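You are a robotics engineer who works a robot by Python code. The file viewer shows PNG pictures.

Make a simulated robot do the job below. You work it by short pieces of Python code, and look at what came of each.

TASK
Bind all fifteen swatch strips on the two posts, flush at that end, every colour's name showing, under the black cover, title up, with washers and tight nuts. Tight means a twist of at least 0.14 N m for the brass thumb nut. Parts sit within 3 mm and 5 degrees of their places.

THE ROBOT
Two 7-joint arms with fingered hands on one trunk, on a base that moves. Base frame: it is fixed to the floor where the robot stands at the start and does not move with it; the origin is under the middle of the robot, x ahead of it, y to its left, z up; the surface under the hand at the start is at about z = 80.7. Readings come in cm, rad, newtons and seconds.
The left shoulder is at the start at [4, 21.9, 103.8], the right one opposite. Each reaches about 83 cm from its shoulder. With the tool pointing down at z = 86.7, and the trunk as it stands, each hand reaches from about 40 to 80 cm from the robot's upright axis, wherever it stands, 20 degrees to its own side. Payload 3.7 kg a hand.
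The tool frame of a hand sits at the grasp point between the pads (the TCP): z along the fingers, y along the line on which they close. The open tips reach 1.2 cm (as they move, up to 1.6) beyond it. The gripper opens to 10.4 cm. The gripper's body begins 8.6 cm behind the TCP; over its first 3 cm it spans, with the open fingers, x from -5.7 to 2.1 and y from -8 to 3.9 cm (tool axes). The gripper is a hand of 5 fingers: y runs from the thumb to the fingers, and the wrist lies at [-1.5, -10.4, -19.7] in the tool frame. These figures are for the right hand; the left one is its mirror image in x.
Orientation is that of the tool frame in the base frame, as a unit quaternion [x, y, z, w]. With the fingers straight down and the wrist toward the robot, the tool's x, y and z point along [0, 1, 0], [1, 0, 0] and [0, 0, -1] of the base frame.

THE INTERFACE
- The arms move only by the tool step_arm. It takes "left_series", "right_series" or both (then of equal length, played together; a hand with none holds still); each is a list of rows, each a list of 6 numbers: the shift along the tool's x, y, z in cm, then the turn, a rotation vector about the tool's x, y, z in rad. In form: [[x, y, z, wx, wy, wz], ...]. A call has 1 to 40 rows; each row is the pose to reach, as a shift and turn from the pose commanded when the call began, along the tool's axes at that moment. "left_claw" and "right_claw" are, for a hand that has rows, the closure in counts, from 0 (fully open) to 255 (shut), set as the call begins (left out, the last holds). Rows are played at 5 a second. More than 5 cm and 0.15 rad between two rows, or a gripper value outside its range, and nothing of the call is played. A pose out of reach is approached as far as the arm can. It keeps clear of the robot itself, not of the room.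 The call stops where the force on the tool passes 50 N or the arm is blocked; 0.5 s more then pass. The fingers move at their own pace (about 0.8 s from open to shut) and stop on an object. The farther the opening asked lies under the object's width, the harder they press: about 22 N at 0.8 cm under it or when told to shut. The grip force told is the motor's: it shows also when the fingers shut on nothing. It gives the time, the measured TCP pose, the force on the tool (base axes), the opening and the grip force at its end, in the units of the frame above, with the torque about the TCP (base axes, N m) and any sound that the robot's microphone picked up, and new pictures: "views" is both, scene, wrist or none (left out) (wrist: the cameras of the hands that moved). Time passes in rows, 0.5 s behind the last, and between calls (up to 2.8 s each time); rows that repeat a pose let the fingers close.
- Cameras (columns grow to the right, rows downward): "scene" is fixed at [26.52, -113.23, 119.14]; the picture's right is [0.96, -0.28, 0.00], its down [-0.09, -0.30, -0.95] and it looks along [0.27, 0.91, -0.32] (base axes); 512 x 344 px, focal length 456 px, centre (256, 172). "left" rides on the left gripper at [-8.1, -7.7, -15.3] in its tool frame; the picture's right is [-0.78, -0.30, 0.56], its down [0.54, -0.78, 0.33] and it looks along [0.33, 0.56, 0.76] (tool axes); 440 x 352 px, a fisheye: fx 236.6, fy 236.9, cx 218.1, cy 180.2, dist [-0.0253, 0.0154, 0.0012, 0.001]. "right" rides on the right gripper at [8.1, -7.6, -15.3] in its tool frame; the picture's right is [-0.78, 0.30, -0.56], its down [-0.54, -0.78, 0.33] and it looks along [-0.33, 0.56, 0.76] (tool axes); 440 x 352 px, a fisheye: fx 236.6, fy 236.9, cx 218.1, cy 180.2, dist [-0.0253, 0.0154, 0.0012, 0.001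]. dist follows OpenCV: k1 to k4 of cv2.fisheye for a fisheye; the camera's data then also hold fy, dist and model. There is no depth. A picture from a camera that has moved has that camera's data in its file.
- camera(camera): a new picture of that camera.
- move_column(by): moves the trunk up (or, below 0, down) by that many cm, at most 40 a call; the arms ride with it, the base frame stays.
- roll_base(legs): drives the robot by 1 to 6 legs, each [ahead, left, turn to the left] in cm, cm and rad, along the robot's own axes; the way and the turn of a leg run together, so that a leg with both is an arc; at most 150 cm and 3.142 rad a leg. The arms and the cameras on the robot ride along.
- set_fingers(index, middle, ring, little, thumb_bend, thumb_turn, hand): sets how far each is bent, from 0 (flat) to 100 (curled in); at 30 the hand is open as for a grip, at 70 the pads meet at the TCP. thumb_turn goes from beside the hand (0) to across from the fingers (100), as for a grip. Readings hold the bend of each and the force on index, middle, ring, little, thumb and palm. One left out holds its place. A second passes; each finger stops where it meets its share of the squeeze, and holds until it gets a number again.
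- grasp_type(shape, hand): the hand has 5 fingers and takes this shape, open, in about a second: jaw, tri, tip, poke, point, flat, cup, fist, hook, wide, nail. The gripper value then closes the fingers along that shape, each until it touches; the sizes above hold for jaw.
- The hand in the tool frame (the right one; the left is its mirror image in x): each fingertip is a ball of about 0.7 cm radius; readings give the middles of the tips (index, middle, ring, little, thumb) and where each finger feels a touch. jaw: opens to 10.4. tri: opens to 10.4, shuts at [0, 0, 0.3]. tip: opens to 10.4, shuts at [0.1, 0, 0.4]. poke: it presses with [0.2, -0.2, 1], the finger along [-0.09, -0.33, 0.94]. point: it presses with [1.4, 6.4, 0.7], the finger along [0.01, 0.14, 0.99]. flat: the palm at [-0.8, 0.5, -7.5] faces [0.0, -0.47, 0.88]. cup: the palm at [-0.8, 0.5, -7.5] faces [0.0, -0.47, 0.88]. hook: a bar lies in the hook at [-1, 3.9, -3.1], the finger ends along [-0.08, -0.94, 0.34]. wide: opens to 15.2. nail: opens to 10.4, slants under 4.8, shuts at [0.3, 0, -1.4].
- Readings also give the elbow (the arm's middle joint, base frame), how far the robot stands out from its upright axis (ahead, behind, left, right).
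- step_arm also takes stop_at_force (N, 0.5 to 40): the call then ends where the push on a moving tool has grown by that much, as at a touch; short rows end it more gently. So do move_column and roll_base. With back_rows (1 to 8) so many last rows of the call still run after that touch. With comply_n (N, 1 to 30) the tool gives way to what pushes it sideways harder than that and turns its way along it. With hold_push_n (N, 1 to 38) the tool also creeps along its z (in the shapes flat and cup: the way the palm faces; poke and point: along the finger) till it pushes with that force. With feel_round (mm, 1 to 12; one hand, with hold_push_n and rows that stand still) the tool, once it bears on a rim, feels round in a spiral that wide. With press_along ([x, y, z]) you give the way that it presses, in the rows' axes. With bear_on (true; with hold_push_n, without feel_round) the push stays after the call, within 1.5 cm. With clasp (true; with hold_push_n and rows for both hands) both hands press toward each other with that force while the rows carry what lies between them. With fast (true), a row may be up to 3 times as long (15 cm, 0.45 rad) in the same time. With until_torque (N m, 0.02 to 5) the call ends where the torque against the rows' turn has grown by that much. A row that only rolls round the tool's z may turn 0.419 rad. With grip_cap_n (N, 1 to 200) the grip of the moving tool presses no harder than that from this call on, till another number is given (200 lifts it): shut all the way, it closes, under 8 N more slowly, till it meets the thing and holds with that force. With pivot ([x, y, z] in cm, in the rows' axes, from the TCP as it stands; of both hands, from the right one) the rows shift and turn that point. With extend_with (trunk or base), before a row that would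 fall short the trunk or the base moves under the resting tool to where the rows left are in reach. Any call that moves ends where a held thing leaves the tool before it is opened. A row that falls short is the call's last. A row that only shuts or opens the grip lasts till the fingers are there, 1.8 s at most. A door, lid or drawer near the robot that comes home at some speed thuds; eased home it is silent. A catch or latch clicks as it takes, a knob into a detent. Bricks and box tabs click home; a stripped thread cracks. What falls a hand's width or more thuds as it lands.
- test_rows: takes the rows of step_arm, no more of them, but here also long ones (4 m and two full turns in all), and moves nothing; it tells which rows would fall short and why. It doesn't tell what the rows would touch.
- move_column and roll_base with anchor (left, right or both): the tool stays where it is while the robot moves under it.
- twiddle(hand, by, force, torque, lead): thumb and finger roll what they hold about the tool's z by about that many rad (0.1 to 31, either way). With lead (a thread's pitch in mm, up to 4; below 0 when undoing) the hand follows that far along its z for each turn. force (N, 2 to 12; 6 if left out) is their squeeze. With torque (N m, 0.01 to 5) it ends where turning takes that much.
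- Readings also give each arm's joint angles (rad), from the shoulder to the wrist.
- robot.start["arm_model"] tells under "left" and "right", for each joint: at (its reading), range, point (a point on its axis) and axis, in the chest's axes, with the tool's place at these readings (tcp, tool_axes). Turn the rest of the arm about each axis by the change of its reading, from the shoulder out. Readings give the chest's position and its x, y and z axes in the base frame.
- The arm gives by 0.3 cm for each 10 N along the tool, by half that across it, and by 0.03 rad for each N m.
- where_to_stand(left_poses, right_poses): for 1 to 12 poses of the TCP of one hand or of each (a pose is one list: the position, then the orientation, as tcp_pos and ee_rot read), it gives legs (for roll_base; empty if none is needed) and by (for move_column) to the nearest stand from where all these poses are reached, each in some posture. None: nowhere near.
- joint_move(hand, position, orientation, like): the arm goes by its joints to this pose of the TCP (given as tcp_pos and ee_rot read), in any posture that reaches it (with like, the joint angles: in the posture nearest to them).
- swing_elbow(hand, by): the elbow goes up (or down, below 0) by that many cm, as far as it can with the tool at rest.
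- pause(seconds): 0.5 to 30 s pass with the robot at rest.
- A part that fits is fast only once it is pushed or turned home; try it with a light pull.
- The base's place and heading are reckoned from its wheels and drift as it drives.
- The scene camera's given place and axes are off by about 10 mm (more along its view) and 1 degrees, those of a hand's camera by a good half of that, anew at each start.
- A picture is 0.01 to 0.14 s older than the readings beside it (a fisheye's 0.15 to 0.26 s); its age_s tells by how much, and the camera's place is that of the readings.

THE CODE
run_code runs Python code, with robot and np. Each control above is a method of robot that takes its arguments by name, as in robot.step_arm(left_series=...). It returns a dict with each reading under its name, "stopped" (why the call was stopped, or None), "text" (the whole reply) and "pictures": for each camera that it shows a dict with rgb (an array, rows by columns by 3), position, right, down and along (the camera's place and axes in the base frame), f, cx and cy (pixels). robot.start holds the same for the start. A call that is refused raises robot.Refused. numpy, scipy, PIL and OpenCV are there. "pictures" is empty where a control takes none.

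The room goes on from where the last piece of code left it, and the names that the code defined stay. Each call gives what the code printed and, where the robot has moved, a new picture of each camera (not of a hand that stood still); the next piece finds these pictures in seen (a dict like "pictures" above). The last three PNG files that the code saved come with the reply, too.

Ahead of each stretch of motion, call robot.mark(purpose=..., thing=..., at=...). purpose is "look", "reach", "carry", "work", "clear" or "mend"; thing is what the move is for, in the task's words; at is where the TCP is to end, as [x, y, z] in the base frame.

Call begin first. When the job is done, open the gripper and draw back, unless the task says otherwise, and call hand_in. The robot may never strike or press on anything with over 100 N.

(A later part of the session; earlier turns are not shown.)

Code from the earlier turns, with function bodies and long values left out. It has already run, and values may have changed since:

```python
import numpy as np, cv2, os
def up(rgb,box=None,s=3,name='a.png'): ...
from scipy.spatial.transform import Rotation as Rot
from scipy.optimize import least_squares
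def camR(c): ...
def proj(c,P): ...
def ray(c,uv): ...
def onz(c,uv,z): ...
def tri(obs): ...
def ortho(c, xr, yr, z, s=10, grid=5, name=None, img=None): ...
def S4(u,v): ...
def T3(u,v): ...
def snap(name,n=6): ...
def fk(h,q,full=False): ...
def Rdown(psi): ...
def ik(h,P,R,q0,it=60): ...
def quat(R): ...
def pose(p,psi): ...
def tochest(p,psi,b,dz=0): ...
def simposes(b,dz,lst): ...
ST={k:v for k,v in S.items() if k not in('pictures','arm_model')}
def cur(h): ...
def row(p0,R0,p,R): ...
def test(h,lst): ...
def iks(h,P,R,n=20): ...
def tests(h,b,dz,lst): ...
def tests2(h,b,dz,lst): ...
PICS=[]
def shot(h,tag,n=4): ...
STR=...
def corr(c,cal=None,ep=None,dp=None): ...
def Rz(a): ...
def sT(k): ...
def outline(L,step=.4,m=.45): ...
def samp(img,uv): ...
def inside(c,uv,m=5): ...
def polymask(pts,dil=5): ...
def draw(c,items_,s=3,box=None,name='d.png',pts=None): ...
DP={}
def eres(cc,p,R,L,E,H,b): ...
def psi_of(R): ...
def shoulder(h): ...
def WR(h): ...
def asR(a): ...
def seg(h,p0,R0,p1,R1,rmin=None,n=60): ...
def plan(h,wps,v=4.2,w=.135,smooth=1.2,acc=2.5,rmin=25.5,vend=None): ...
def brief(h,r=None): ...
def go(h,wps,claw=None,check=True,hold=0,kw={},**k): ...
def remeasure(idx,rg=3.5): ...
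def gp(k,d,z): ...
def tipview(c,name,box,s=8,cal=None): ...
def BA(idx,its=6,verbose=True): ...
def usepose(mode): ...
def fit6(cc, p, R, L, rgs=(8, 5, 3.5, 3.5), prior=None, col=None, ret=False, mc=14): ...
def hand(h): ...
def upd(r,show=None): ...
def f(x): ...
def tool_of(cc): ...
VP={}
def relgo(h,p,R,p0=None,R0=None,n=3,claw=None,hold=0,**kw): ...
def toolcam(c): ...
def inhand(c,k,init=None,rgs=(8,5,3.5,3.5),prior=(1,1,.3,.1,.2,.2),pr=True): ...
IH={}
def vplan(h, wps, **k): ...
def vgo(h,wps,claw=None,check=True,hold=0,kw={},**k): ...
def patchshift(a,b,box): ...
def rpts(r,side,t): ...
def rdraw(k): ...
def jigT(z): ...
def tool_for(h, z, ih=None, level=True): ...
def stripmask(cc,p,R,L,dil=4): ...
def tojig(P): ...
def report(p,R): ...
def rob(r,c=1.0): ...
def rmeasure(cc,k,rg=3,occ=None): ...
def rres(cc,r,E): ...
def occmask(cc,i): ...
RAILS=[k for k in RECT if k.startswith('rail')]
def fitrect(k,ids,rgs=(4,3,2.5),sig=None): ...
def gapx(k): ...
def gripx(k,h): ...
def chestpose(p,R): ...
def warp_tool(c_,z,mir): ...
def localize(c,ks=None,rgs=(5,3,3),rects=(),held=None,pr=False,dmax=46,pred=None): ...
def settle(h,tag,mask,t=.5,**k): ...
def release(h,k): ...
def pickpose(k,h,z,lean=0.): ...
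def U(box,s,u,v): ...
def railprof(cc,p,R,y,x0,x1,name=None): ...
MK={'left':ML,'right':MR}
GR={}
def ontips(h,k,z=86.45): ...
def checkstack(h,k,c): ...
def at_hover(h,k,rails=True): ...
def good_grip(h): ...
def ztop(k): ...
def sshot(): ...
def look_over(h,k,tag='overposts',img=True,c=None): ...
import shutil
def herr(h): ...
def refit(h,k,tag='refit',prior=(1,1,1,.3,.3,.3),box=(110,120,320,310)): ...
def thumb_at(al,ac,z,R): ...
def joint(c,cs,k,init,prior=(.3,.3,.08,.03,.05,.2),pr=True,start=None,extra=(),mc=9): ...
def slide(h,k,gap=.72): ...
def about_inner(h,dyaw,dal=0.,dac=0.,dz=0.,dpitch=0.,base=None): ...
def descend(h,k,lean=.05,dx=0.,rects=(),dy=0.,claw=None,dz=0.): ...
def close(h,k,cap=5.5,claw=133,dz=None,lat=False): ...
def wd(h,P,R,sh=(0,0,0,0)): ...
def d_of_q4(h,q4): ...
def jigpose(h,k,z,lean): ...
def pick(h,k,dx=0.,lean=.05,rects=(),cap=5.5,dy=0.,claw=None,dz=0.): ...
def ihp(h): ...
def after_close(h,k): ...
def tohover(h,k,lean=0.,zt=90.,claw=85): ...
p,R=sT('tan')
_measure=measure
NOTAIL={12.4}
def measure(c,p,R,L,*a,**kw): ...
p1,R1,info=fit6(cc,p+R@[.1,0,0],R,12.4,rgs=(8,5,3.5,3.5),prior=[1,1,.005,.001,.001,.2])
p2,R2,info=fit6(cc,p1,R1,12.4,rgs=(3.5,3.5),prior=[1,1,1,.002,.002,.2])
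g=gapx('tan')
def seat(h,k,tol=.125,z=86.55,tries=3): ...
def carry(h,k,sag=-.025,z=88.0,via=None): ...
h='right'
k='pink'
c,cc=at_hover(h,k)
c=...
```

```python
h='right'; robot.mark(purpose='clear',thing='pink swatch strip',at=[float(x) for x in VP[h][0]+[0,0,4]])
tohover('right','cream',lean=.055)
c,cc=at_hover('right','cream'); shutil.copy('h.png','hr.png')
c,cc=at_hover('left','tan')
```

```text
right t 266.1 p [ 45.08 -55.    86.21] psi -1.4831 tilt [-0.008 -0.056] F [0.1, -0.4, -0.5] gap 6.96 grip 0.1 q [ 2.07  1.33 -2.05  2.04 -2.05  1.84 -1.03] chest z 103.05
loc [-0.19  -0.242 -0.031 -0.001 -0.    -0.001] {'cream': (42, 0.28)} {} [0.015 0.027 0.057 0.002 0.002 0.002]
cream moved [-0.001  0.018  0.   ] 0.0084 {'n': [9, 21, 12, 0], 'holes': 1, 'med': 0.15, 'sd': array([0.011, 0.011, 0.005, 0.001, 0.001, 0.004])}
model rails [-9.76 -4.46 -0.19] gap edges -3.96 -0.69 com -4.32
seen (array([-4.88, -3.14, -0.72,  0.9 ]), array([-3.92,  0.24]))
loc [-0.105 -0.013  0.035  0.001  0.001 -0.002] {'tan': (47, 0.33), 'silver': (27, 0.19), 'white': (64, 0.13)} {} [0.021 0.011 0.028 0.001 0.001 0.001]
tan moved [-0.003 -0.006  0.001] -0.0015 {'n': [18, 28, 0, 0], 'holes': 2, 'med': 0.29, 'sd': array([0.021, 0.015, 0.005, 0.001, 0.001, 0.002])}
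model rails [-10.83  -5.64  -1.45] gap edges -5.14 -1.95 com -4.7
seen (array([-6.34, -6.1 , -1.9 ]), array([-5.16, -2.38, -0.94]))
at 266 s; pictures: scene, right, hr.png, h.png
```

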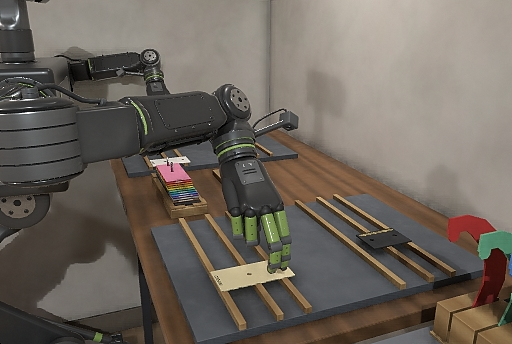

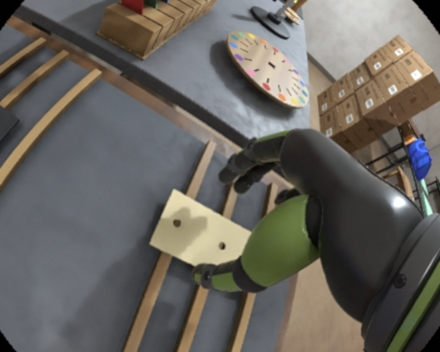

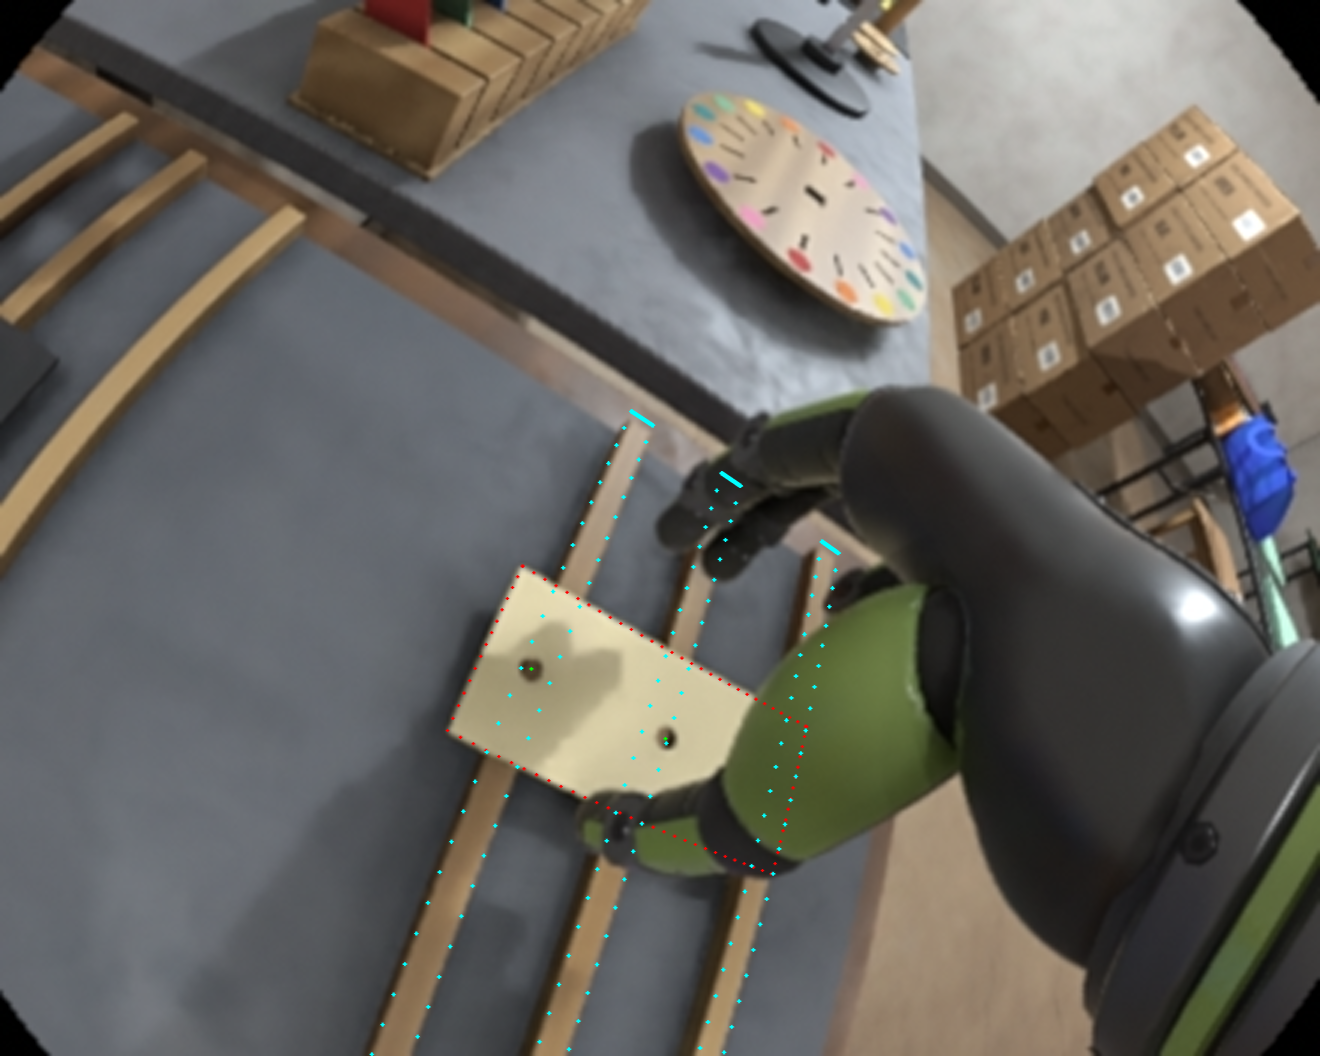

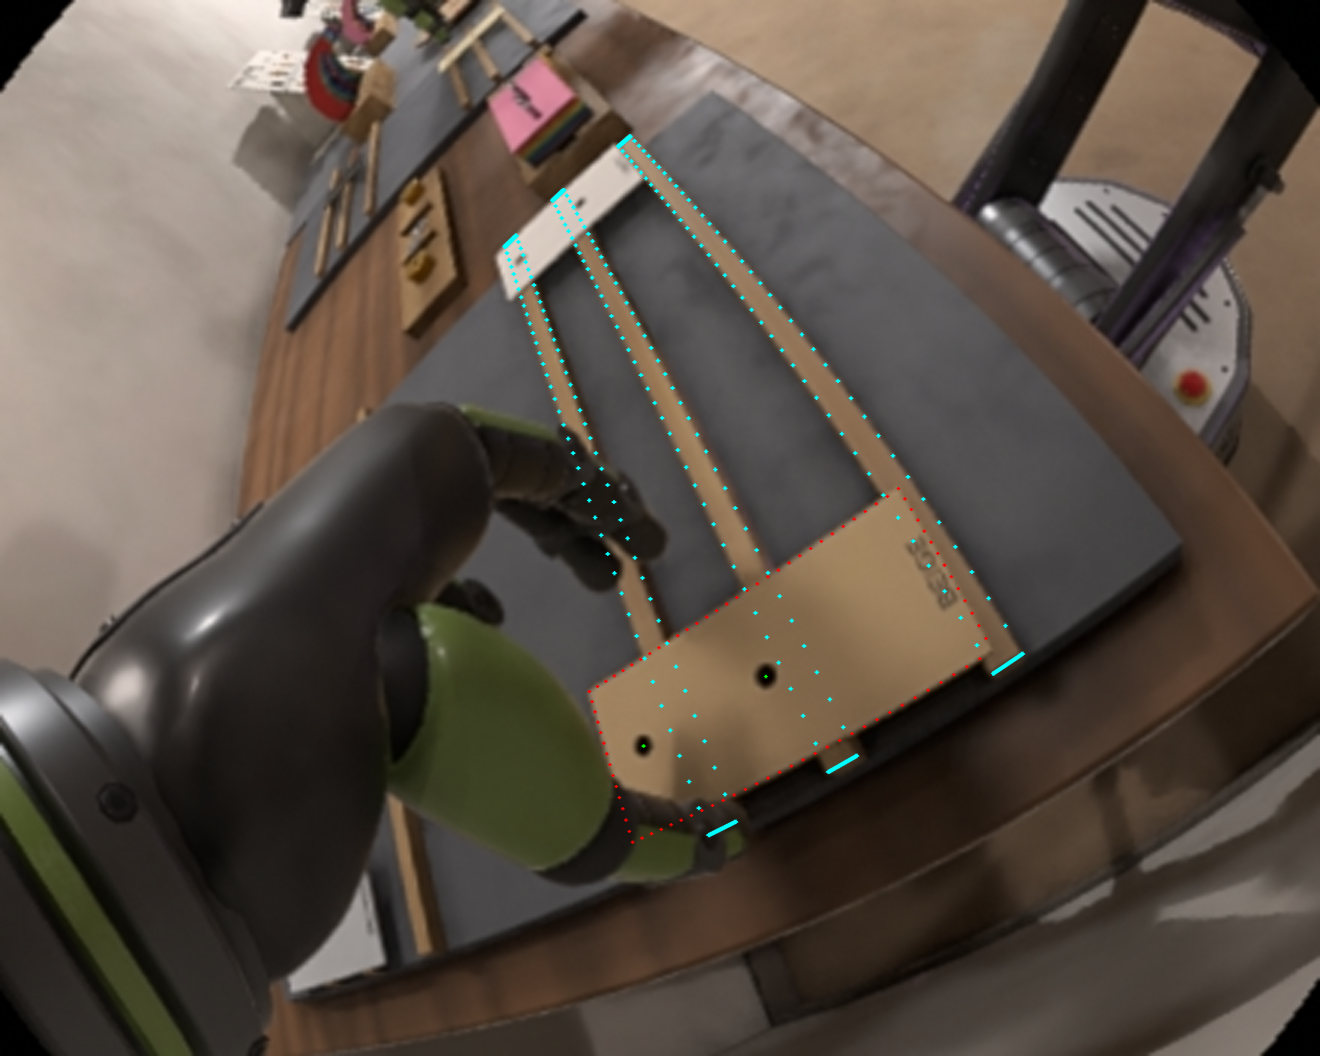

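```python
h='left';k='tan'
robot.mark(purpose='reach',thing='beige swatch strip',at=[float(x) for x in pickpose(k,h,82.75,.05)[0]])
if pick(h,k,dx=.03,lean=.045,dz=.04):
    p0=ihp(h); NOTAIL=set(); c=carry(h,k,sag=-.01,z=87.75)
    if herr(h)[0]<.7 and abs(ihp(h)-p0)<.05: c=seat(h,k,z=86.75)
```

```text
left t 268.8 p [36.53 35.94 82.89] psi -1.5111 tilt [-0.015 -0.042] F [0.2, -0.1, 0.1] gap 7.1 grip 0.0 q [ 1.74  1.69 -1.75  1.68  2.21 -1.5  -1.55] chest z 103.05
loc [-0.07  -0.082  0.049  0.001 -0.002 -0.002] {'tan': (31, 0.25), 'white': (63, 0.18)} {} [0.027 0.02  0.039 0.001 0.002 0.001]
at [36.534 36.004 82.851] err [ 0.085 -0.019  0.051] tilt err [-0.002 -0.002  0.001] fingers [0.0, 0.6, 0.0, 0.2, 0.0, 0.0]
not closed
{'tcp_pos': [36.53, 35.94, 82.89], 'force': [0.2, -0.1, 0.1], 'finger_gap': 7.1, 'grasp_force': 0.0, 'bend': [43.0, 44.0, 95.0, 96.0, 42.0, 99.0], 'finger forces': [0.0, 0.6, 0.0, 0.2, 0.0, 0.0], 'fingertips': [[-0.83, 4.17, 0.4], [0.91, 4.16, 0.42], [2.49, -0.66, -5.52], [3.71, -0.82, -6.16], [0.02, -4.32, 0.31]], 'touch': [None, [1.57, 4.09, 0.59], None, None, None]}
at 269 s; pictures: scene, left
```

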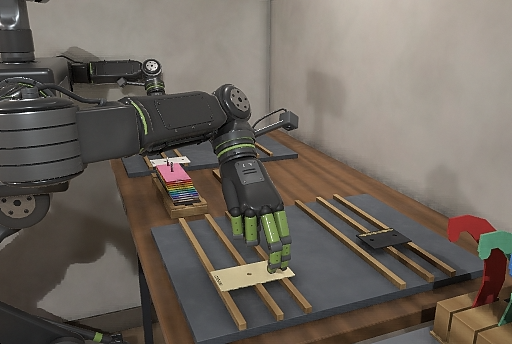

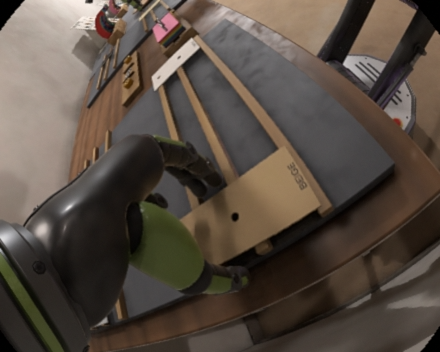

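```python
def close(h,k,cap=5.5,claw=133,dz=None,lat=False):
    tg,R=GR[h]; e=tg-VP[h][0]
    if dz is None: dz=.7*e[2]+.3*(tg[2]+.1-cur(h)[0][2])
    d=np.array([0,0,dz if abs(dz)>.035 else 0.]); ax=sT(k)[1][:,1]
    if lat: d+=ax*(e@ax)
    f=ST[h+'_finger forces']; t=ST.get(h+'_touch') if max(f[:2])>.35 else None
    if t:
        for j in(0,1):
            if f[j]>.35 and t[j] is not None: d-=VP[h][1][:,0]*.1*np.sign(t[j][0]-ST[h+'_fingertips'][j][0])
    print('shift',np.round(d,3)); rw=[float(x) for x in row(*VP[h],VP[h][0]+d,VP[h][1])]; VP[h]=(VP[h][0]+d,VP[h][1])
    upd(robot.step_arm(**{h+'_series':[rw]*6,h+'_claw':claw,'grip_cap_n':cap})); hand(h)
    return after_close(h,k)
def pick(h,k,dx=0.,lean=.05,rects=(),cap=5.5,dy=0.,claw=None,dz=0.):
    c=descend(h,k,lean=lean,dx=dx,rects=rects,dy=dy,claw=claw,dz=dz); e=VP[h][0]-GR[h][0]-sT(k)[1][:,1]*dy; f=ST[h+'_finger forces']
    if abs(e[2])<.25 and max(f[:2])<1.3 and max(f[2:])<.5 and np.hypot(e[0],e[1])<.3:
        c=close(h,k,cap=cap,lat=bool(dy)); return good_grip(h)
    print('not closed'); hand(h); return False
c=close(h,k)
if good_grip(h):
    p0=ihp(h); NOTAIL=set(); c=carry(h,k,sag=-.01,z=87.75)
    if herr(h)[0]<.7 and abs(ihp(h)-p0)<.05: c=seat(h,k,z=86.75)
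```

```text
shift [-0.1   -0.006 -0.004]
{'tcp_pos': [36.54, 36.06, 82.83], 'force': [0.2, -0.6, 0.6], 'finger_gap': 5.18, 'grasp_force': 5.3, 'bend': [50.0, 50.0, 100.0, 100.0, 51.0, 100.0], 'finger forces': [2.9, 2.5, 0.0, 0.0, 5.4, 0.1], 'fingertips': [[-0.87, 3.26, 0.32], [0.86, 3.43, 0.4], [2.43, -0.71, -6.2], [3.54, -0.79, -6.9], [0.01, -3.41, 0.32]], 'touch': [[-0.87, 2.76, 0.46], [0.92, 2.86, 0.39], None, None, [0.0, -2.8, 0.15]]}
expected [ 3.438 -0.032  0.368] [0.017  0.0429 0.0009]
in hand [3.31  0.034 0.362] roll,pitch,yaw [ 0.0138  0.0507 -0.0141] {'n': [16, 15, 0, 0], 'holes': 1, 'med': 0.17, 'sd': array([0.035, 0.034, 0.048, 0.011, 0.011, 0.006])}
grip ok True
left t 276.3 p [36.05 -6.72 87.78] psi 0.1101 tilt [ 0.04  -0.009] F [-0.2, -0.5, 0.3] gap 5.19 grip 5.5 q [ 1.98  0.23 -1.68  2.4   1.34 -1.71  2.24] chest z 103.21
{'tcp_pos': [36.05, -6.72, 87.78], 'force': [-0.2, -0.5, 0.3], 'finger_gap': 5.19, 'grasp_force': 5.5, 'bend': [50.0, 50.0, 100.0, 100.0, 51.0, 100.0], 'finger forces': [2.7, 2.4, 0.0, 0.0, 5.2, 0.0], 'fingertips': [[-0.87, 3.26, 0.32], [0.8, 3.42, 0.4], [2.61, -0.53, -6.55], [3.64, -0.48, -7.04], [0.01, -3.41, 0.32]], 'touch': [[-0.93, 2.75, 0.36], [0.85, 2.75, 0.49], None, None, [0.06, -2.81, 0.34]]}
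in hand [3.314 0.023 0.311] roll,pitch,yaw [ 0.0072  0.0146 -0.004 ] {'n': [16, 16, 0, 7], 'holes': 1, 'med': 0.15, 'sd': array([0.015, 0.045, 0.084, 0.011, 0.012, 0.006])}
loc [-0.067  0.091  0.016  0.002 -0.001  0.001] {} {'block': [(0, 15, 0.5), (3, 14, 0.0)], 'board': [(0, 56, 0.1), (1, 49, 0.1), (3, 16, -0.1)]} [0.043 0.033 0.054 0.001 0.002 0.001]
outer hole (along,across,z) [ 0.072  0.044 87.569] inner [ 0.073 -0.01  87.443] roll,pitch,yaw [-0.0049 -0.0263  0.0113]
joint [ 3.308 -0.019  0.195] [ 0.0225  0.0166 -0.0056] [16, 16, 0, 7] 1 [8, 14, 9, 9] med 0.29 [0.014 0.034 0.062 0.007 0.007 0.004]
outer hole (along,across,z) [ 0.06   0.088 87.684] inner [ 0.061  0.041 87.568] roll,pitch,yaw [ 0.0104 -0.0241  0.01  ]
STOPPED: stopped in row 5 (left hand): the held thing left the tool; the commanded pose is now the measured one
  >> stopped in row 5 (left hand): the held thing left the tool; the commanded pose is now the measured one
left t 277.9 p [36.18 -6.81 87.04] psi 0.0988 tilt [ 0.025 -0.02 ] F [0.0, -0.4, 0.3] gap 4.91 grip 0.1 q [ 1.96  0.23 -1.71  2.42  1.29 -1.7   2.26] chest z 103.21
{'tcp_pos': [36.18, -6.81, 87.04], 'force': [0.0, -0.4, 0.3], 'finger_gap': 4.91, 'grasp_force': 0.1, 'bend': [51.0, 51.0, 95.0, 96.0, 52.0, 100.0], 'finger forces': [0.1, 0.0, 0.0, 0.1, 0.0, 0.0], 'fingertips': [[-0.96, 3.22, 0.31], [0.93, 3.21, 0.44], [2.43, -0.75, -5.58], [3.61, -0.82, -6.27], [0.07, -3.26, 0.33]]}
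outer hole (along,across,z) [-0.015 -0.113 84.795] inner [-0.015 -0.118 84.816] roll,pitch,yaw [0.0003 0.0043 0.001 ]
expected z 84.93 {'n': [14, 28, 0, 7], 'holes': 0, 'med': 0.12, 'sd': array([0.065, 0.02 , 0.125, 0.01 , 0.012, 0.007])}
at 278 s; pictures: scene, left, s.png, r.png
```

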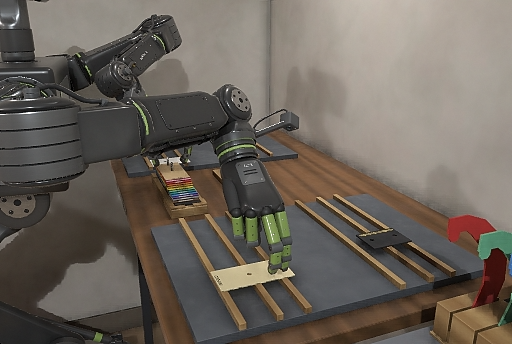

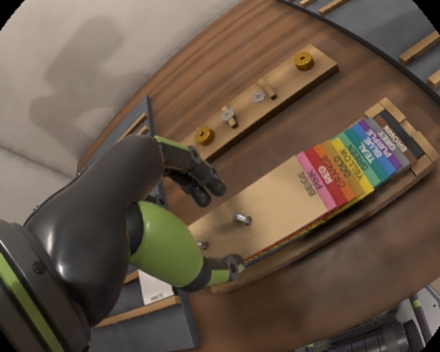

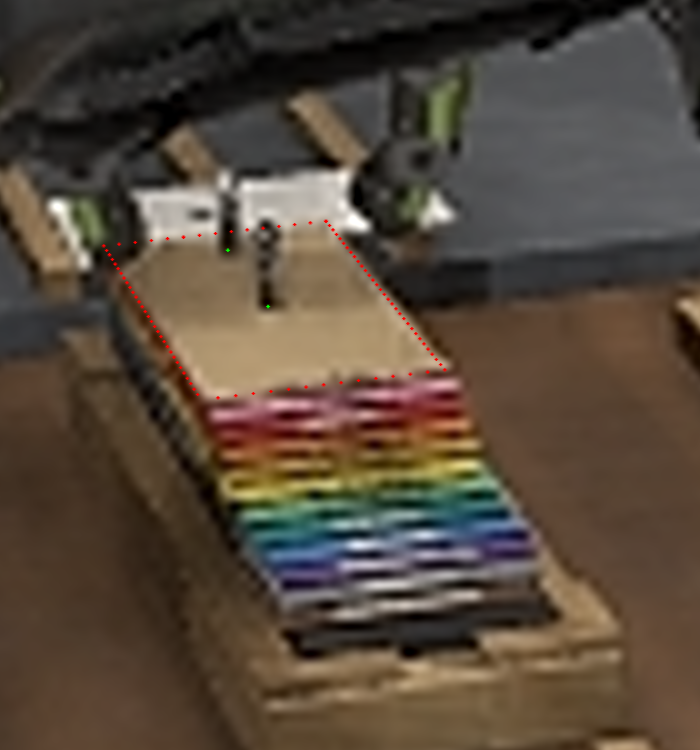

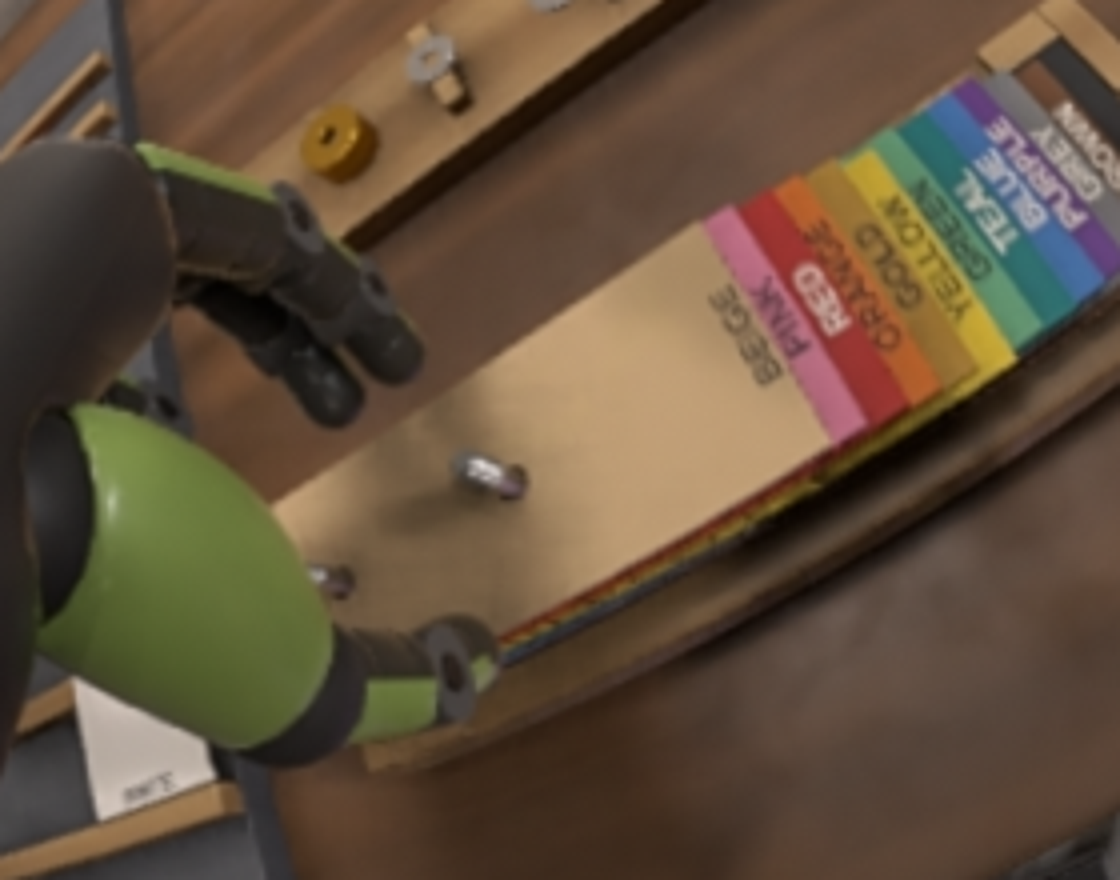

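```python
print(STR['silver'],gapx('silver'),ST['chest position'])
for sh in[(1.25,4.3,-.07,0),(1.5,4.5,-.07,0),(1.,4.,-.1,0),(1.5,3.5,-.1,0),(1.5,4,-.12,0),(0,6,-.1,0)]:
    print(sh,[(k_,round(wd(h_,*pickpose(k_,h_,82.75,ln),sh),1),round(wd(h_,*jigpose(h_,k_,86.5,ln),sh),1)) for k_,h_,ln in[('silver','left',-.035),('white','left',.04),('cover','right',.04)]])
c=PICS[-1]
for c_ in PICS[::-1]:
    if c_['tag']=='hover yellow': break
cc_=corr(c_,dp=DP[c_['i']]); p,R=sT('silver')
p1,R1,info=fit6(cc_,p,R,10.8,rgs=(5,3.5,3.5),prior=[1,1,.005,.001,.001,.2]); print(p1-p,np.arctan2(R1[1,0],R1[0,0]),info)
draw(cc_,[(p1,R1,10.8)],name='h.png',s=6,box=(190,250,380,352),pts=np.concatenate([rdraw(n) for n in RAILS if n[4:6]=='Lf']))
```

```text
[np.float64(66.25770692377502), np.float64(39.31263886818291), np.float64(0.09179042366367729), np.float64(10.79390325579928)] [-12.618562713129164, -7.461408948462709, -3.322275271800095] [5.18, -9.18, 103.21]
(1.25, 4.3, -0.07, 0) [('silver', np.float64(60.0), np.float64(28.1)), ('white', np.float64(26.8), np.float64(26.2)), ('cover', np.float64(58.8), np.float64(25.3))]
(1.5, 4.5, -0.07, 0) [('silver', np.float64(59.7), np.float64(28.1)), ('white', np.float64(26.6), np.float64(26.2)), ('cover', np.float64(58.6), np.float64(24.9))]
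(1.0, 4.0, -0.1, 0) [('silver', np.float64(60.0), np.float64(27.5)), ('white', np.float64(26.5), np.float64(25.5)), ('cover', np.float64(59.6), np.float64(26.1))]
(1.5, 3.5, -0.1, 0) [('silver', np.float64(59.8), np.float64(26.8)), ('white', np.float64(26.0), np.float64(24.9)), ('cover', np.float64(59.0), np.float64(26.2))]
(1.5, 4, -0.12, 0) [('silver', np.float64(59.3), np.float64(27.0)), ('white', np.float64(25.5), np.float64(25.0)), ('cover', np.float64(59.5), np.float64(26.1))]
(0, 6, -0.1, 0) [('silver', np.float64(59.7), np.float64(29.7)), ('white', np.float64(27.4), np.float64(27.8)), ('cover', np.float64(61.0), np.float64(25.4))]
[-0.00013319  0.00671794 -0.00066681] 0.09201121584839286 {'n': [0, 25, 4, 5], 'holes': 1, 'med': 0.21, 'sd': array([0.016, 0.016, 0.005, 0.001, 0.001, 0.003])}
at 278 s; pictures: h.png
```

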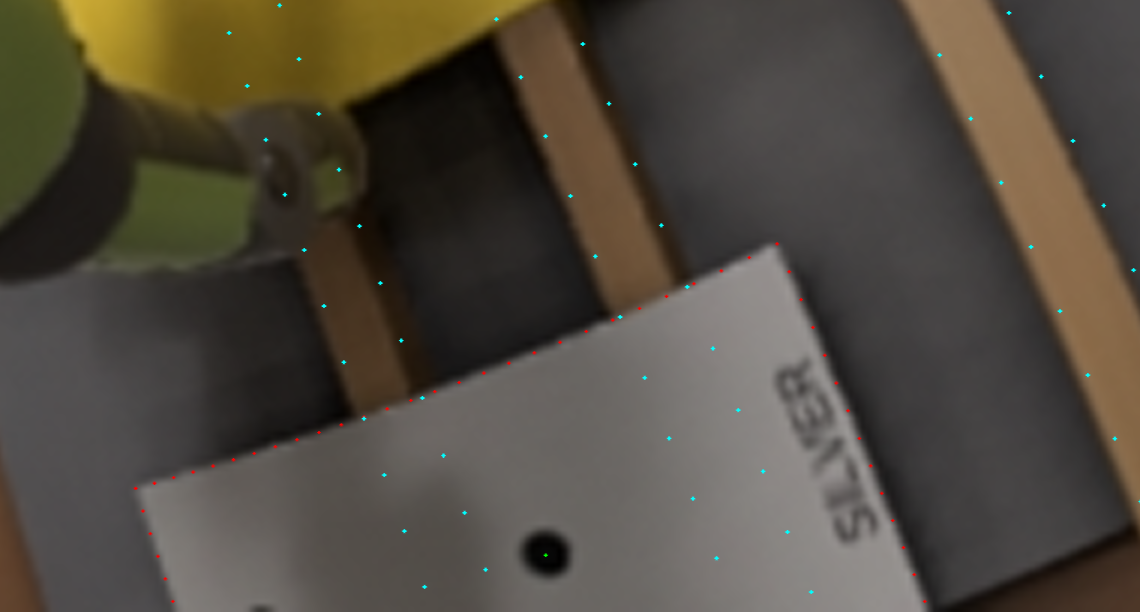

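```python
SH=np.array([1.5,4.2,-.095]); AX=np.array([5.1,-9.05,0])
def before_shift(P,R): Q=Rz(-SH[2]); return Q@(np.asarray(P)-AX-[SH[0],SH[1],0])+AX,Q@R
h='left'; p0,R0=VP[h]; tg,R=pickpose('silver',h,86.6,-.025); tg=tg+sT('silver')[1][:,0]*.12; a,Ra=before_shift(tg,R)
robot.mark(purpose='reach',thing='silver swatch strip',at=[float(tg[0]),float(tg[1]),82.8])
vgo(h,[((p0[0],p0[1],91),R0),((a[0],a[1],90),Ra),(a,Ra)],claw=85,smooth=.9,hold=0)
h='right';k='cream'
c,cc=at_hover(h,k)
robot.mark(purpose='reach',thing='cream swatch strip',at=[float(x) for x in pickpose(k,h,82.75,.05)[0]])
if pick(h,k,dx=0.,lean=.06,rects=[n for n in RAILS if n[4:6]=='Rn']):
    p0=ihp(h); c=carry(h,k,sag=-.01,z=87.8)
    if herr(h)[0]<.7 and abs(ihp(h)-p0)<.06: c=seat(h,k,z=86.75)
```

```text
left t 282.4 p [55.3  39.31 86.68] psi -1.3864 tilt [-0.02  0.02] F [0.7, 0.1, -0.3] gap 7.13 grip 0.1 q [ 1.65  0.97 -1.61  0.6   2.23 -1.74 -1.67] chest z 103.18
loc [-0.048 -0.2   -0.125  0.    -0.002 -0.003] {'cream': (41, 0.2)} {} [0.015 0.027 0.056 0.002 0.002 0.002]
cream moved [-0.002  0.011  0.   ] 0.006 {'n': [9, 20, 12, 0], 'holes': 1, 'med': 0.13, 'sd': array([0.011, 0.012, 0.005, 0.001, 0.001, 0.004])}
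model rails [-9.76 -4.46 -0.19] gap edges -3.96 -0.69 com -4.32
seen (array([-4.88, -4.3 , -3.5 , -3.08, -0.7 ,  0.9 ]), array([-3.94,  0.26]))
right t 285.0 p [ 44.92 -54.53  83.07] psi -1.4832 tilt [-0.012 -0.055] F [-0.4, -1.2, -0.2] gap 6.96 grip 0.1 q [ 2.    1.33 -2.08  2.06 -2.1   1.79 -0.97] chest z 103.19
loc [-0.015 -0.076  0.073  0.002 -0.001 -0.001] {'cream': (28, 0.42)} {'railRn1': [(1, 14, 0.7)], 'railRn2': [(1, 10, -0.3)], 'railRn3': [(1, 34, -0.1)]} [0.011 0.023 0.034 0.002 0.002 0.001]
at [ 44.833 -54.63   83.024] err [-0.018  0.099  0.294] tilt err [ 0.002 -0.005  0.002] fingers [0.0, 0.0, 0.1, 0.1, 0.0, 0.0]
not closed
{'tcp_pos': [44.92, -54.53, 83.07], 'force': [-0.4, -1.2, -0.2], 'finger_gap': 6.96, 'grasp_force': 0.1, 'bend': [43.0, 43.0, 95.0, 96.0, 43.0, 99.0], 'finger forces': [0.0, 0.0, 0.1, 0.1, 0.0, 0.0], 'fingertips': [[0.79, 4.18, 0.45], [-0.82, 4.18, 0.46], [-2.47, -0.64, -5.45], [-3.62, -0.78, -6.06], [-0.04, -4.37, 0.27]]}
at 285 s; pictures: scene, right, left, h.png
```

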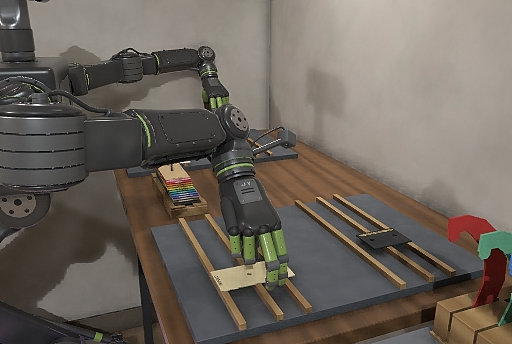

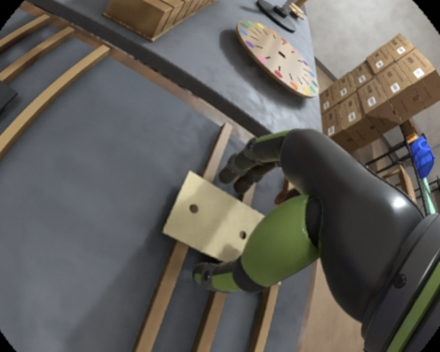

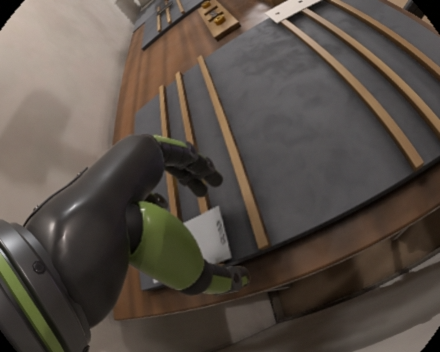

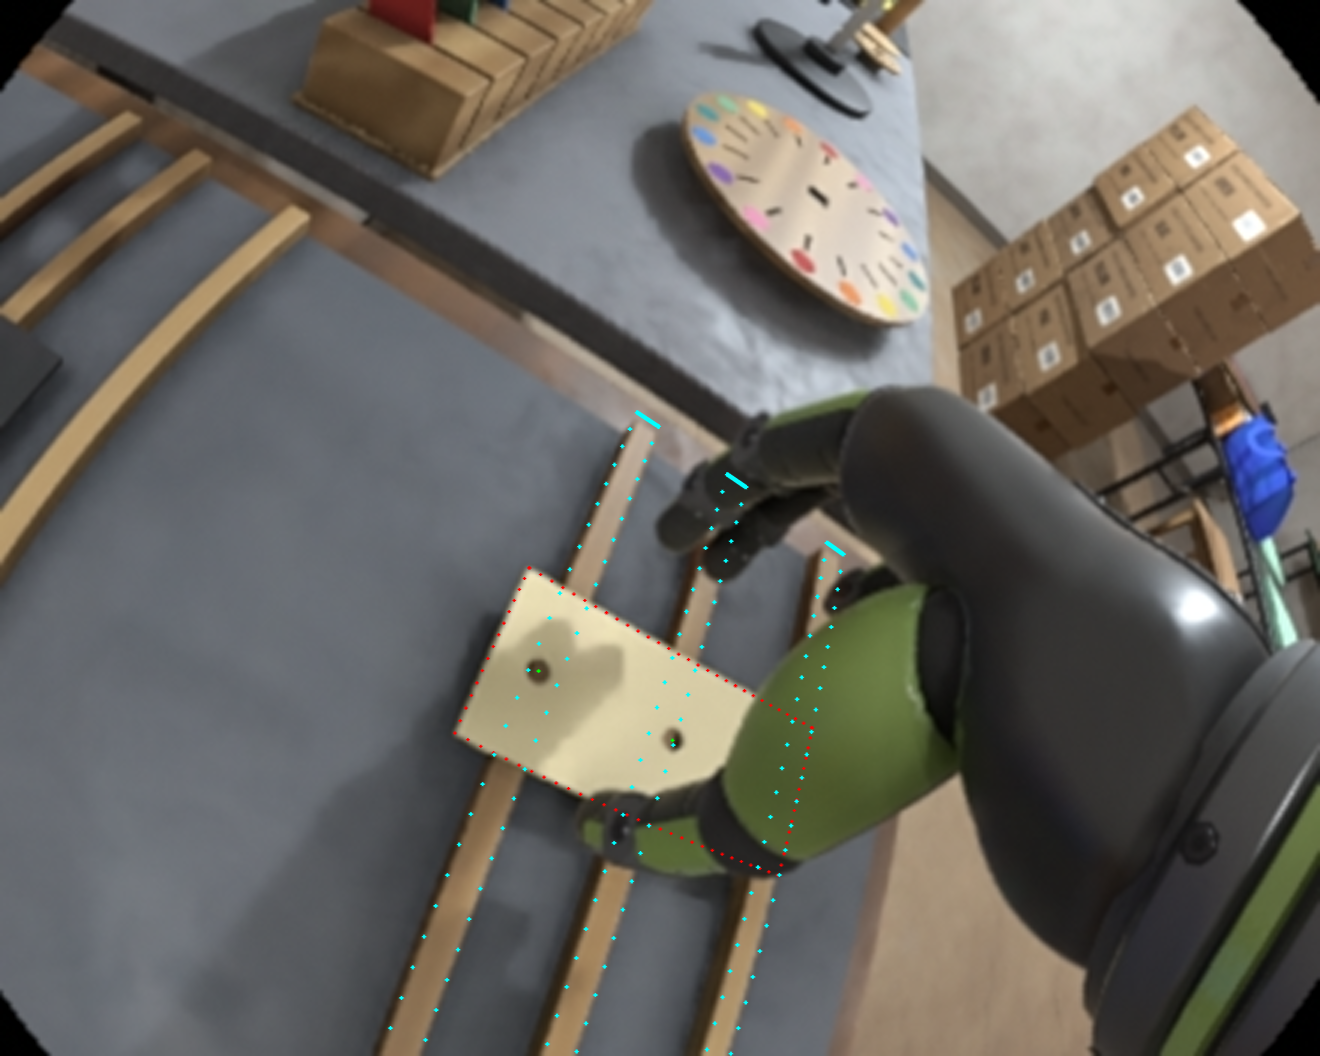

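```python
c=close(h,k,dz=-.25,lat=True)
if good_grip(h):
    p0=ihp(h); c=carry(h,k,sag=-.01,z=87.8)
    if herr(h)[0]<.7 and abs(ihp(h)-p0)<.06: c=seat(h,k,z=86.75)
```

```text
shift [ 0.009 -0.1   -0.25 ]
{'tcp_pos': [44.85, -54.57, 82.85], 'force': [0.5, -1.4, 0.2], 'finger_gap': 5.17, 'grasp_force': 5.8, 'bend': [50.0, 50.0, 100.0, 100.0, 49.0, 100.0], 'finger forces': [1.9, 3.4, 0.1, 0.0, 5.0, 0.0], 'fingertips': [[0.96, 3.31, 0.48], [-0.86, 3.32, 0.36], [-2.56, -0.7, -6.13], [-3.67, -0.9, -6.77], [-0.01, -3.42, 0.28]], 'touch': [[0.82, 2.81, 0.37], [-0.93, 2.75, 0.36], None, None, [0.01, -2.91, 0.28]]}
expected [ 2.319 -0.007  0.275] [0.0134 0.0546 0.0017]
in hand [ 2.372 -0.012  0.251] roll,pitch,yaw [-0.004   0.0527 -0.0075] {'n': [7, 8, 12, 0], 'holes': 1, 'med': 0.19, 'sd': array([0.02 , 0.03 , 0.061, 0.013, 0.011, 0.007])}
grip ok True
right t 291.5 p [35.74 -5.79 87.92] psi 0.1103 tilt [0.041 0.001] F [0.6, 0.0, -0.3] gap 5.16 grip 5.1 q [ 1.98  0.18 -1.68  2.35 -1.9   1.54 -1.02] chest z 103.29
{'tcp_pos': [35.74, -5.79, 87.92], 'force': [0.6, 0.0, -0.3], 'finger_gap': 5.16, 'grasp_force': 5.1, 'bend': [50.0, 50.0, 100.0, 100.0, 50.0, 100.0], 'finger forces': [1.5, 2.9, 0.1, 0.1, 4.3, 0.1], 'fingertips': [[0.96, 3.31, 0.48], [-0.86, 3.32, 0.36], [-2.41, -0.51, -6.36], [-3.73, -0.57, -6.99], [-0.01, -3.42, 0.28]], 'touch': [[0.93, 2.84, 0.49], [-0.84, 2.73, 0.47], None, None, [0.02, -2.86, 0.37]]}
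in hand [2.409 0.046 0.218] roll,pitch,yaw [ 0.0083  0.0298 -0.0117] {'n': [6, 8, 12, 0], 'holes': 1, 'med': 0.12, 'sd': array([0.044, 0.071, 0.152, 0.02 , 0.016, 0.009])}
loc [-0.164  0.204 -0.04   0.     0.003 -0.   ] {'white': (59, 0.17)} {'block': [(3, 12, -0.2)], 'board': [(0, 19, 0.4), (1, 13, 0.2)]} [0.032 0.018 0.023 0.001 0.001 0.001]
outer hole (along,across,z) [ 0.279  0.297 87.561] inner [ 0.28   0.303 87.497] roll,pitch,yaw [ 0.0078 -0.0134 -0.0012]
right t 292.4 p [36.19 -6.15 87.78] psi 0.1074 tilt [ 0.033 -0.005] F [-0.3, -0.6, -0.4] gap 5.16 grip 4.2 q [ 1.98  0.18 -1.7   2.35 -1.9   1.54 -1.03] chest z 103.29
in hand [2.415 0.018 0.161] roll,pitch,yaw [ 0.0141  0.0392 -0.0177] {'n': [6, 8, 12, 0], 'holes': 1, 'med': 0.13, 'sd': array([0.045, 0.073, 0.156, 0.02 , 0.016, 0.009])}
loc [-0.273  0.119 -0.223  0.001  0.    -0.   ] {'white': (60, 0.15)} {'block': [(3, 14, 0.0)], 'board': [(0, 20, 0.1), (1, 14, 0.2)]} [0.031 0.017 0.021 0.001 0.001 0.001]
outer hole (along,across,z) [ 0.023  0.093 87.442] inner [ 0.024  0.132 87.485] roll,pitch,yaw [ 0.0071  0.0089 -0.0083]
in hand [ 2.495 -0.113 -0.148] roll,pitch,yaw [ 0.0513  0.046  -0.0251] {'n': [6, 9, 12, 0], 'holes': 1, 'med': 0.13, 'sd': array([0.142, 0.248, 0.553, 0.064, 0.021, 0.015])}
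loc [-0.106  0.18  -0.112  0.    -0.    -0.001] {'white': (59, 0.13)} {'block': [(3, 14, -0.1)], 'board': [(0, 19, 0.3), (1, 15, 0.1)]} [0.03  0.018 0.022 0.001 0.001 0.001]
outer hole (along,across,z) [ 0.027  0.132 87.717] inner [ 0.028  0.177 87.766] roll,pitch,yaw [ 0.0379  0.01   -0.0095]
STOPPED: stopped in row 4 (right hand): the held thing left the tool; the commanded pose is now the measured one
  >> stopped in row 4 (right hand): the held thing left the tool; the commanded pose is now the measured one
right t 295.2 p [36.26 -6.31 87.43] psi 0.1193 tilt [ 0.048 -0.042] F [-0.4, -0.4, 1.1] gap 4.93 grip 0.0 q [ 1.98  0.18 -1.72  2.38 -1.97  1.55 -1.  ] chest z 103.29
in hand [ 2.847 -0.906 -0.359] roll,pitch,yaw [ 0.0522  0.0585 -0.3007] {'n': [10, 10, 5, 2], 'holes': 0, 'med': 0.35, 'sd': array([0.045, 0.101, 0.229, 0.022, 0.026, 0.012])}
loc [-0.104  0.052 -0.145  0.002 -0.    -0.001] {'white': (59, 0.13)} {'block': [(3, 14, -0.1)], 'board': [(0, 18, 0.2), (1, 14, 0.1)]} [0.031 0.018 0.02  0.001 0.001 0.001]
outer hole (along,across,z) [ 0.238  0.787 87.596] inner [ 0.421  2.096 87.644] roll,pitch,yaw [ 0.0103  0.0087 -0.2767]
NOT ALIGNED 2.1378673893208577
in hand [ 2.797 -0.585 -0.559] roll,pitch,yaw [ 0.1483  0.0087 -0.3275] {'n': [5, 7, 4, 2], 'holes': 0, 'med': 0.4, 'sd': array([0.051, 0.2  , 0.323, 0.038, 0.038, 0.032])}
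loc [-0.113  0.056 -0.151  0.001 -0.001 -0.001] {'white': (59, 0.13)} {'block': [(3, 14, -0.1)], 'board': [(0, 18, 0.2), (1, 14, 0.1)]} [0.031 0.017 0.02  0.001 0.001 0.001]
outer hole (along,across,z) [ 0.192  0.482 87.802] inner [ 0.411  1.909 87.688] roll,pitch,yaw [ 0.1068 -0.0403 -0.3008]
at 304 s; pictures: scene, right, r.png, s.png
```

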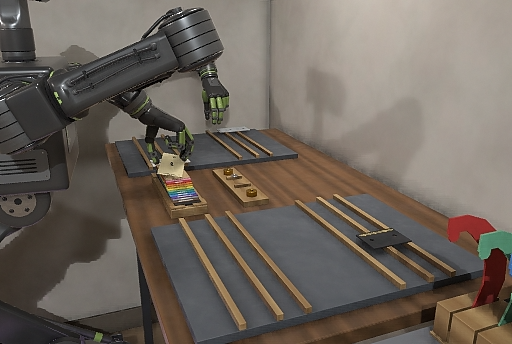

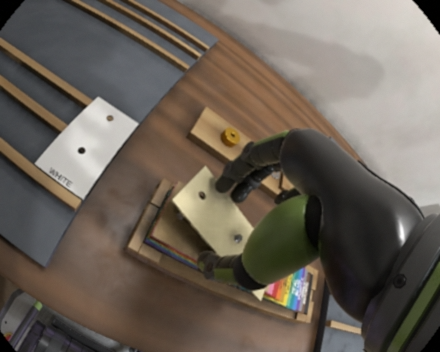

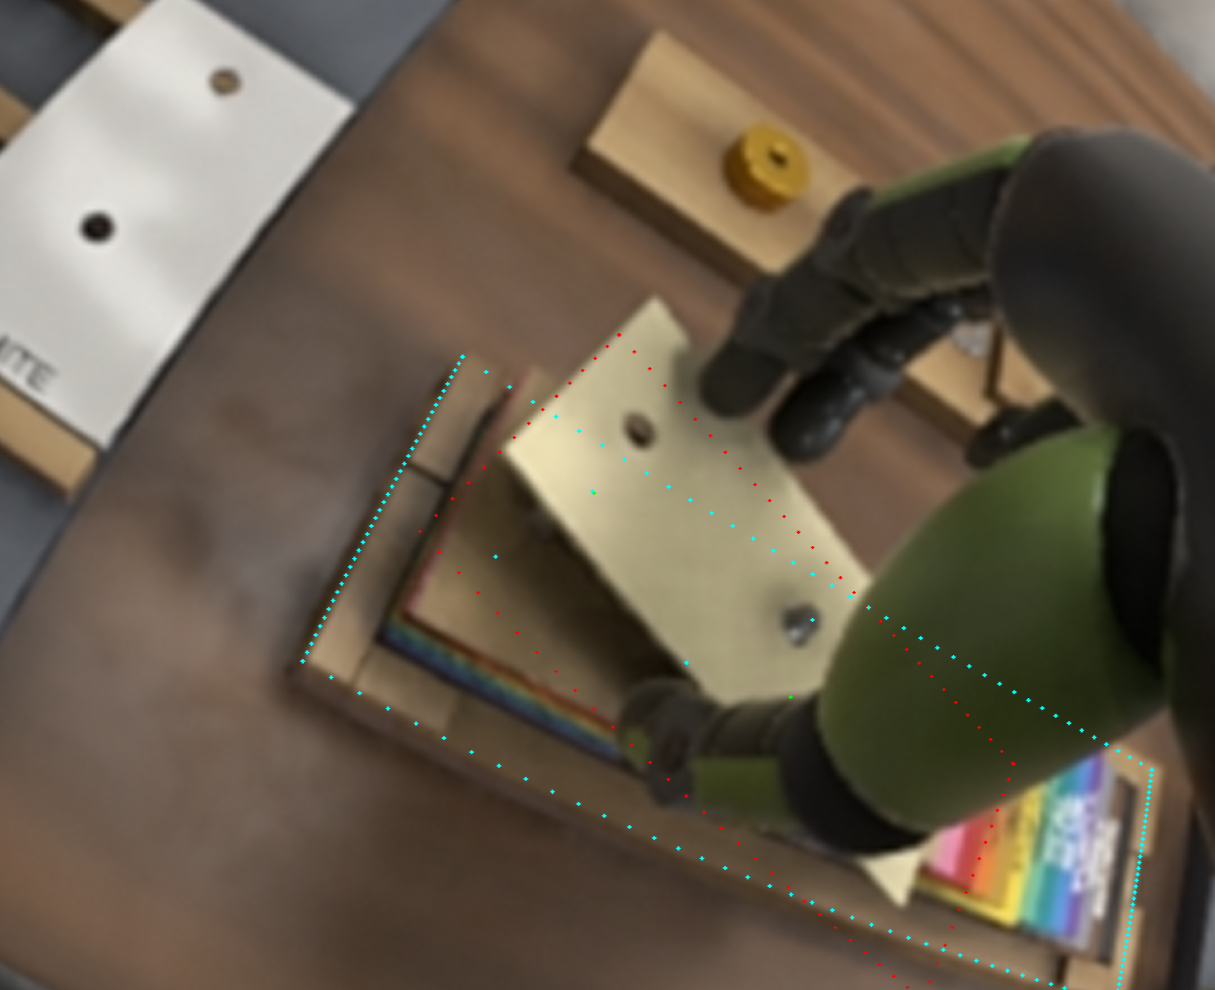

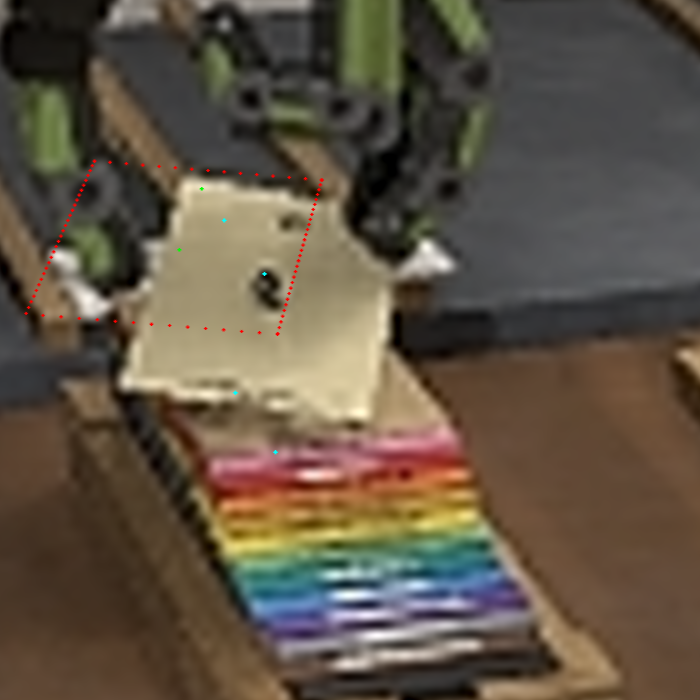

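```python
robot.mark(purpose='mend',thing='cream swatch strip',at=[float(x) for x in VP[h][0]])
c=shot(h,'cream askew',n=6); c['mask']=MK[h]['grip']|MK[h]['pre']; c['cs']=cs=sshot()
cc,_=localize(c,rects=['board'],pr=True,pred=VP[h]); VP[h]=pt,Rt=tool_of(cc); sc=corr(cs); L=11.6; STR['cream'][3]=L
obs=[(cc,[1.5,-2.8,0],U((60,100),4.5,657,295)),(cc,[1.5,2.8,0],U((60,100),4.5,503,452)),(cc,[1.5-L,2.8,0],U((60,100),4.5,905,905)),(cc,[0,0,0],U((60,100),4.5,640,431)),(cc,[-4.8,0,0],U((60,100),4.5,798,626)),
 (sc,[1.5-L,2.8,0],U((145,135),10,122,385)),(sc,[1.5-L,-2.8,0],U((145,135),10,368,418)),(sc,[0,0,0],U((145,135),10,292,222)),(sc,[1.5,2.8,0],U((145,135),10,182,178))]
def fitpts(obs,p,R):
    f=lambda x:np.concatenate([proj(c_,p+x[:3]+R@Rot.from_rotvec(x[3:]).as_matrix()@np.array(q,float))-np.array(u) for c_,q,u in obs])
    o=least_squares(f,np.zeros(6)); print('res',np.round(o.fun,1)); return p+o.x[:3],R@Rot.from_rotvec(o.x[3:]).as_matrix()
p,R=fitpts(obs,*jigT(87.)); report(p,R)
IH[h]=(Rt.T@(p-pt),Rt.T@R); c=refit(h,k); up(c['rgb'],(150,150,290,300),7,'z.png')
```

```text
loc [-0.129  0.056 -0.129  0.001 -0.001 -0.002] {'white': (59, 0.11)} {'board': [(0, 18, 0.2), (1, 13, 0.2)]} [0.035 0.018 0.042 0.002 0.002 0.001]
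res [ 0.   0.1 -0.   0.  -0.2  0.   0.1  0.1 -0.1 -0.   0.1 -0.4  0.3  0.  -0.1 -0.2  0.1  0. ]
outer hole (along,across,z) [-0.448 -1.544 86.929] inner [-0.177 -0.075 86.33 ] roll,pitch,yaw [ 0.1728 -0.1544 -0.3006]
loc [-0.121  0.059 -0.151  0.001 -0.001 -0.002] {'white': (59, 0.12)} {'block': [(3, 13, -0.1)], 'board': [(0, 18, 0.2), (1, 13, 0.1)]} [0.031 0.017 0.021 0.001 0.001 0.001]
joint [2.089 1.411 0.363] [ 0.2316 -0.1138 -0.342 ] [13, 7, 12, 0] 1 [15, 8, 3, 4] med 0.22 [0.021 0.035 0.06  0.006 0.008 0.007]
outer hole (along,across,z) [-0.427 -1.567 86.95 ] inner [-0.137 -0.042 86.338] roll,pitch,yaw [ 0.1916 -0.1615 -0.3111]
at 316 s; pictures: r.png, s.png, z.png
```

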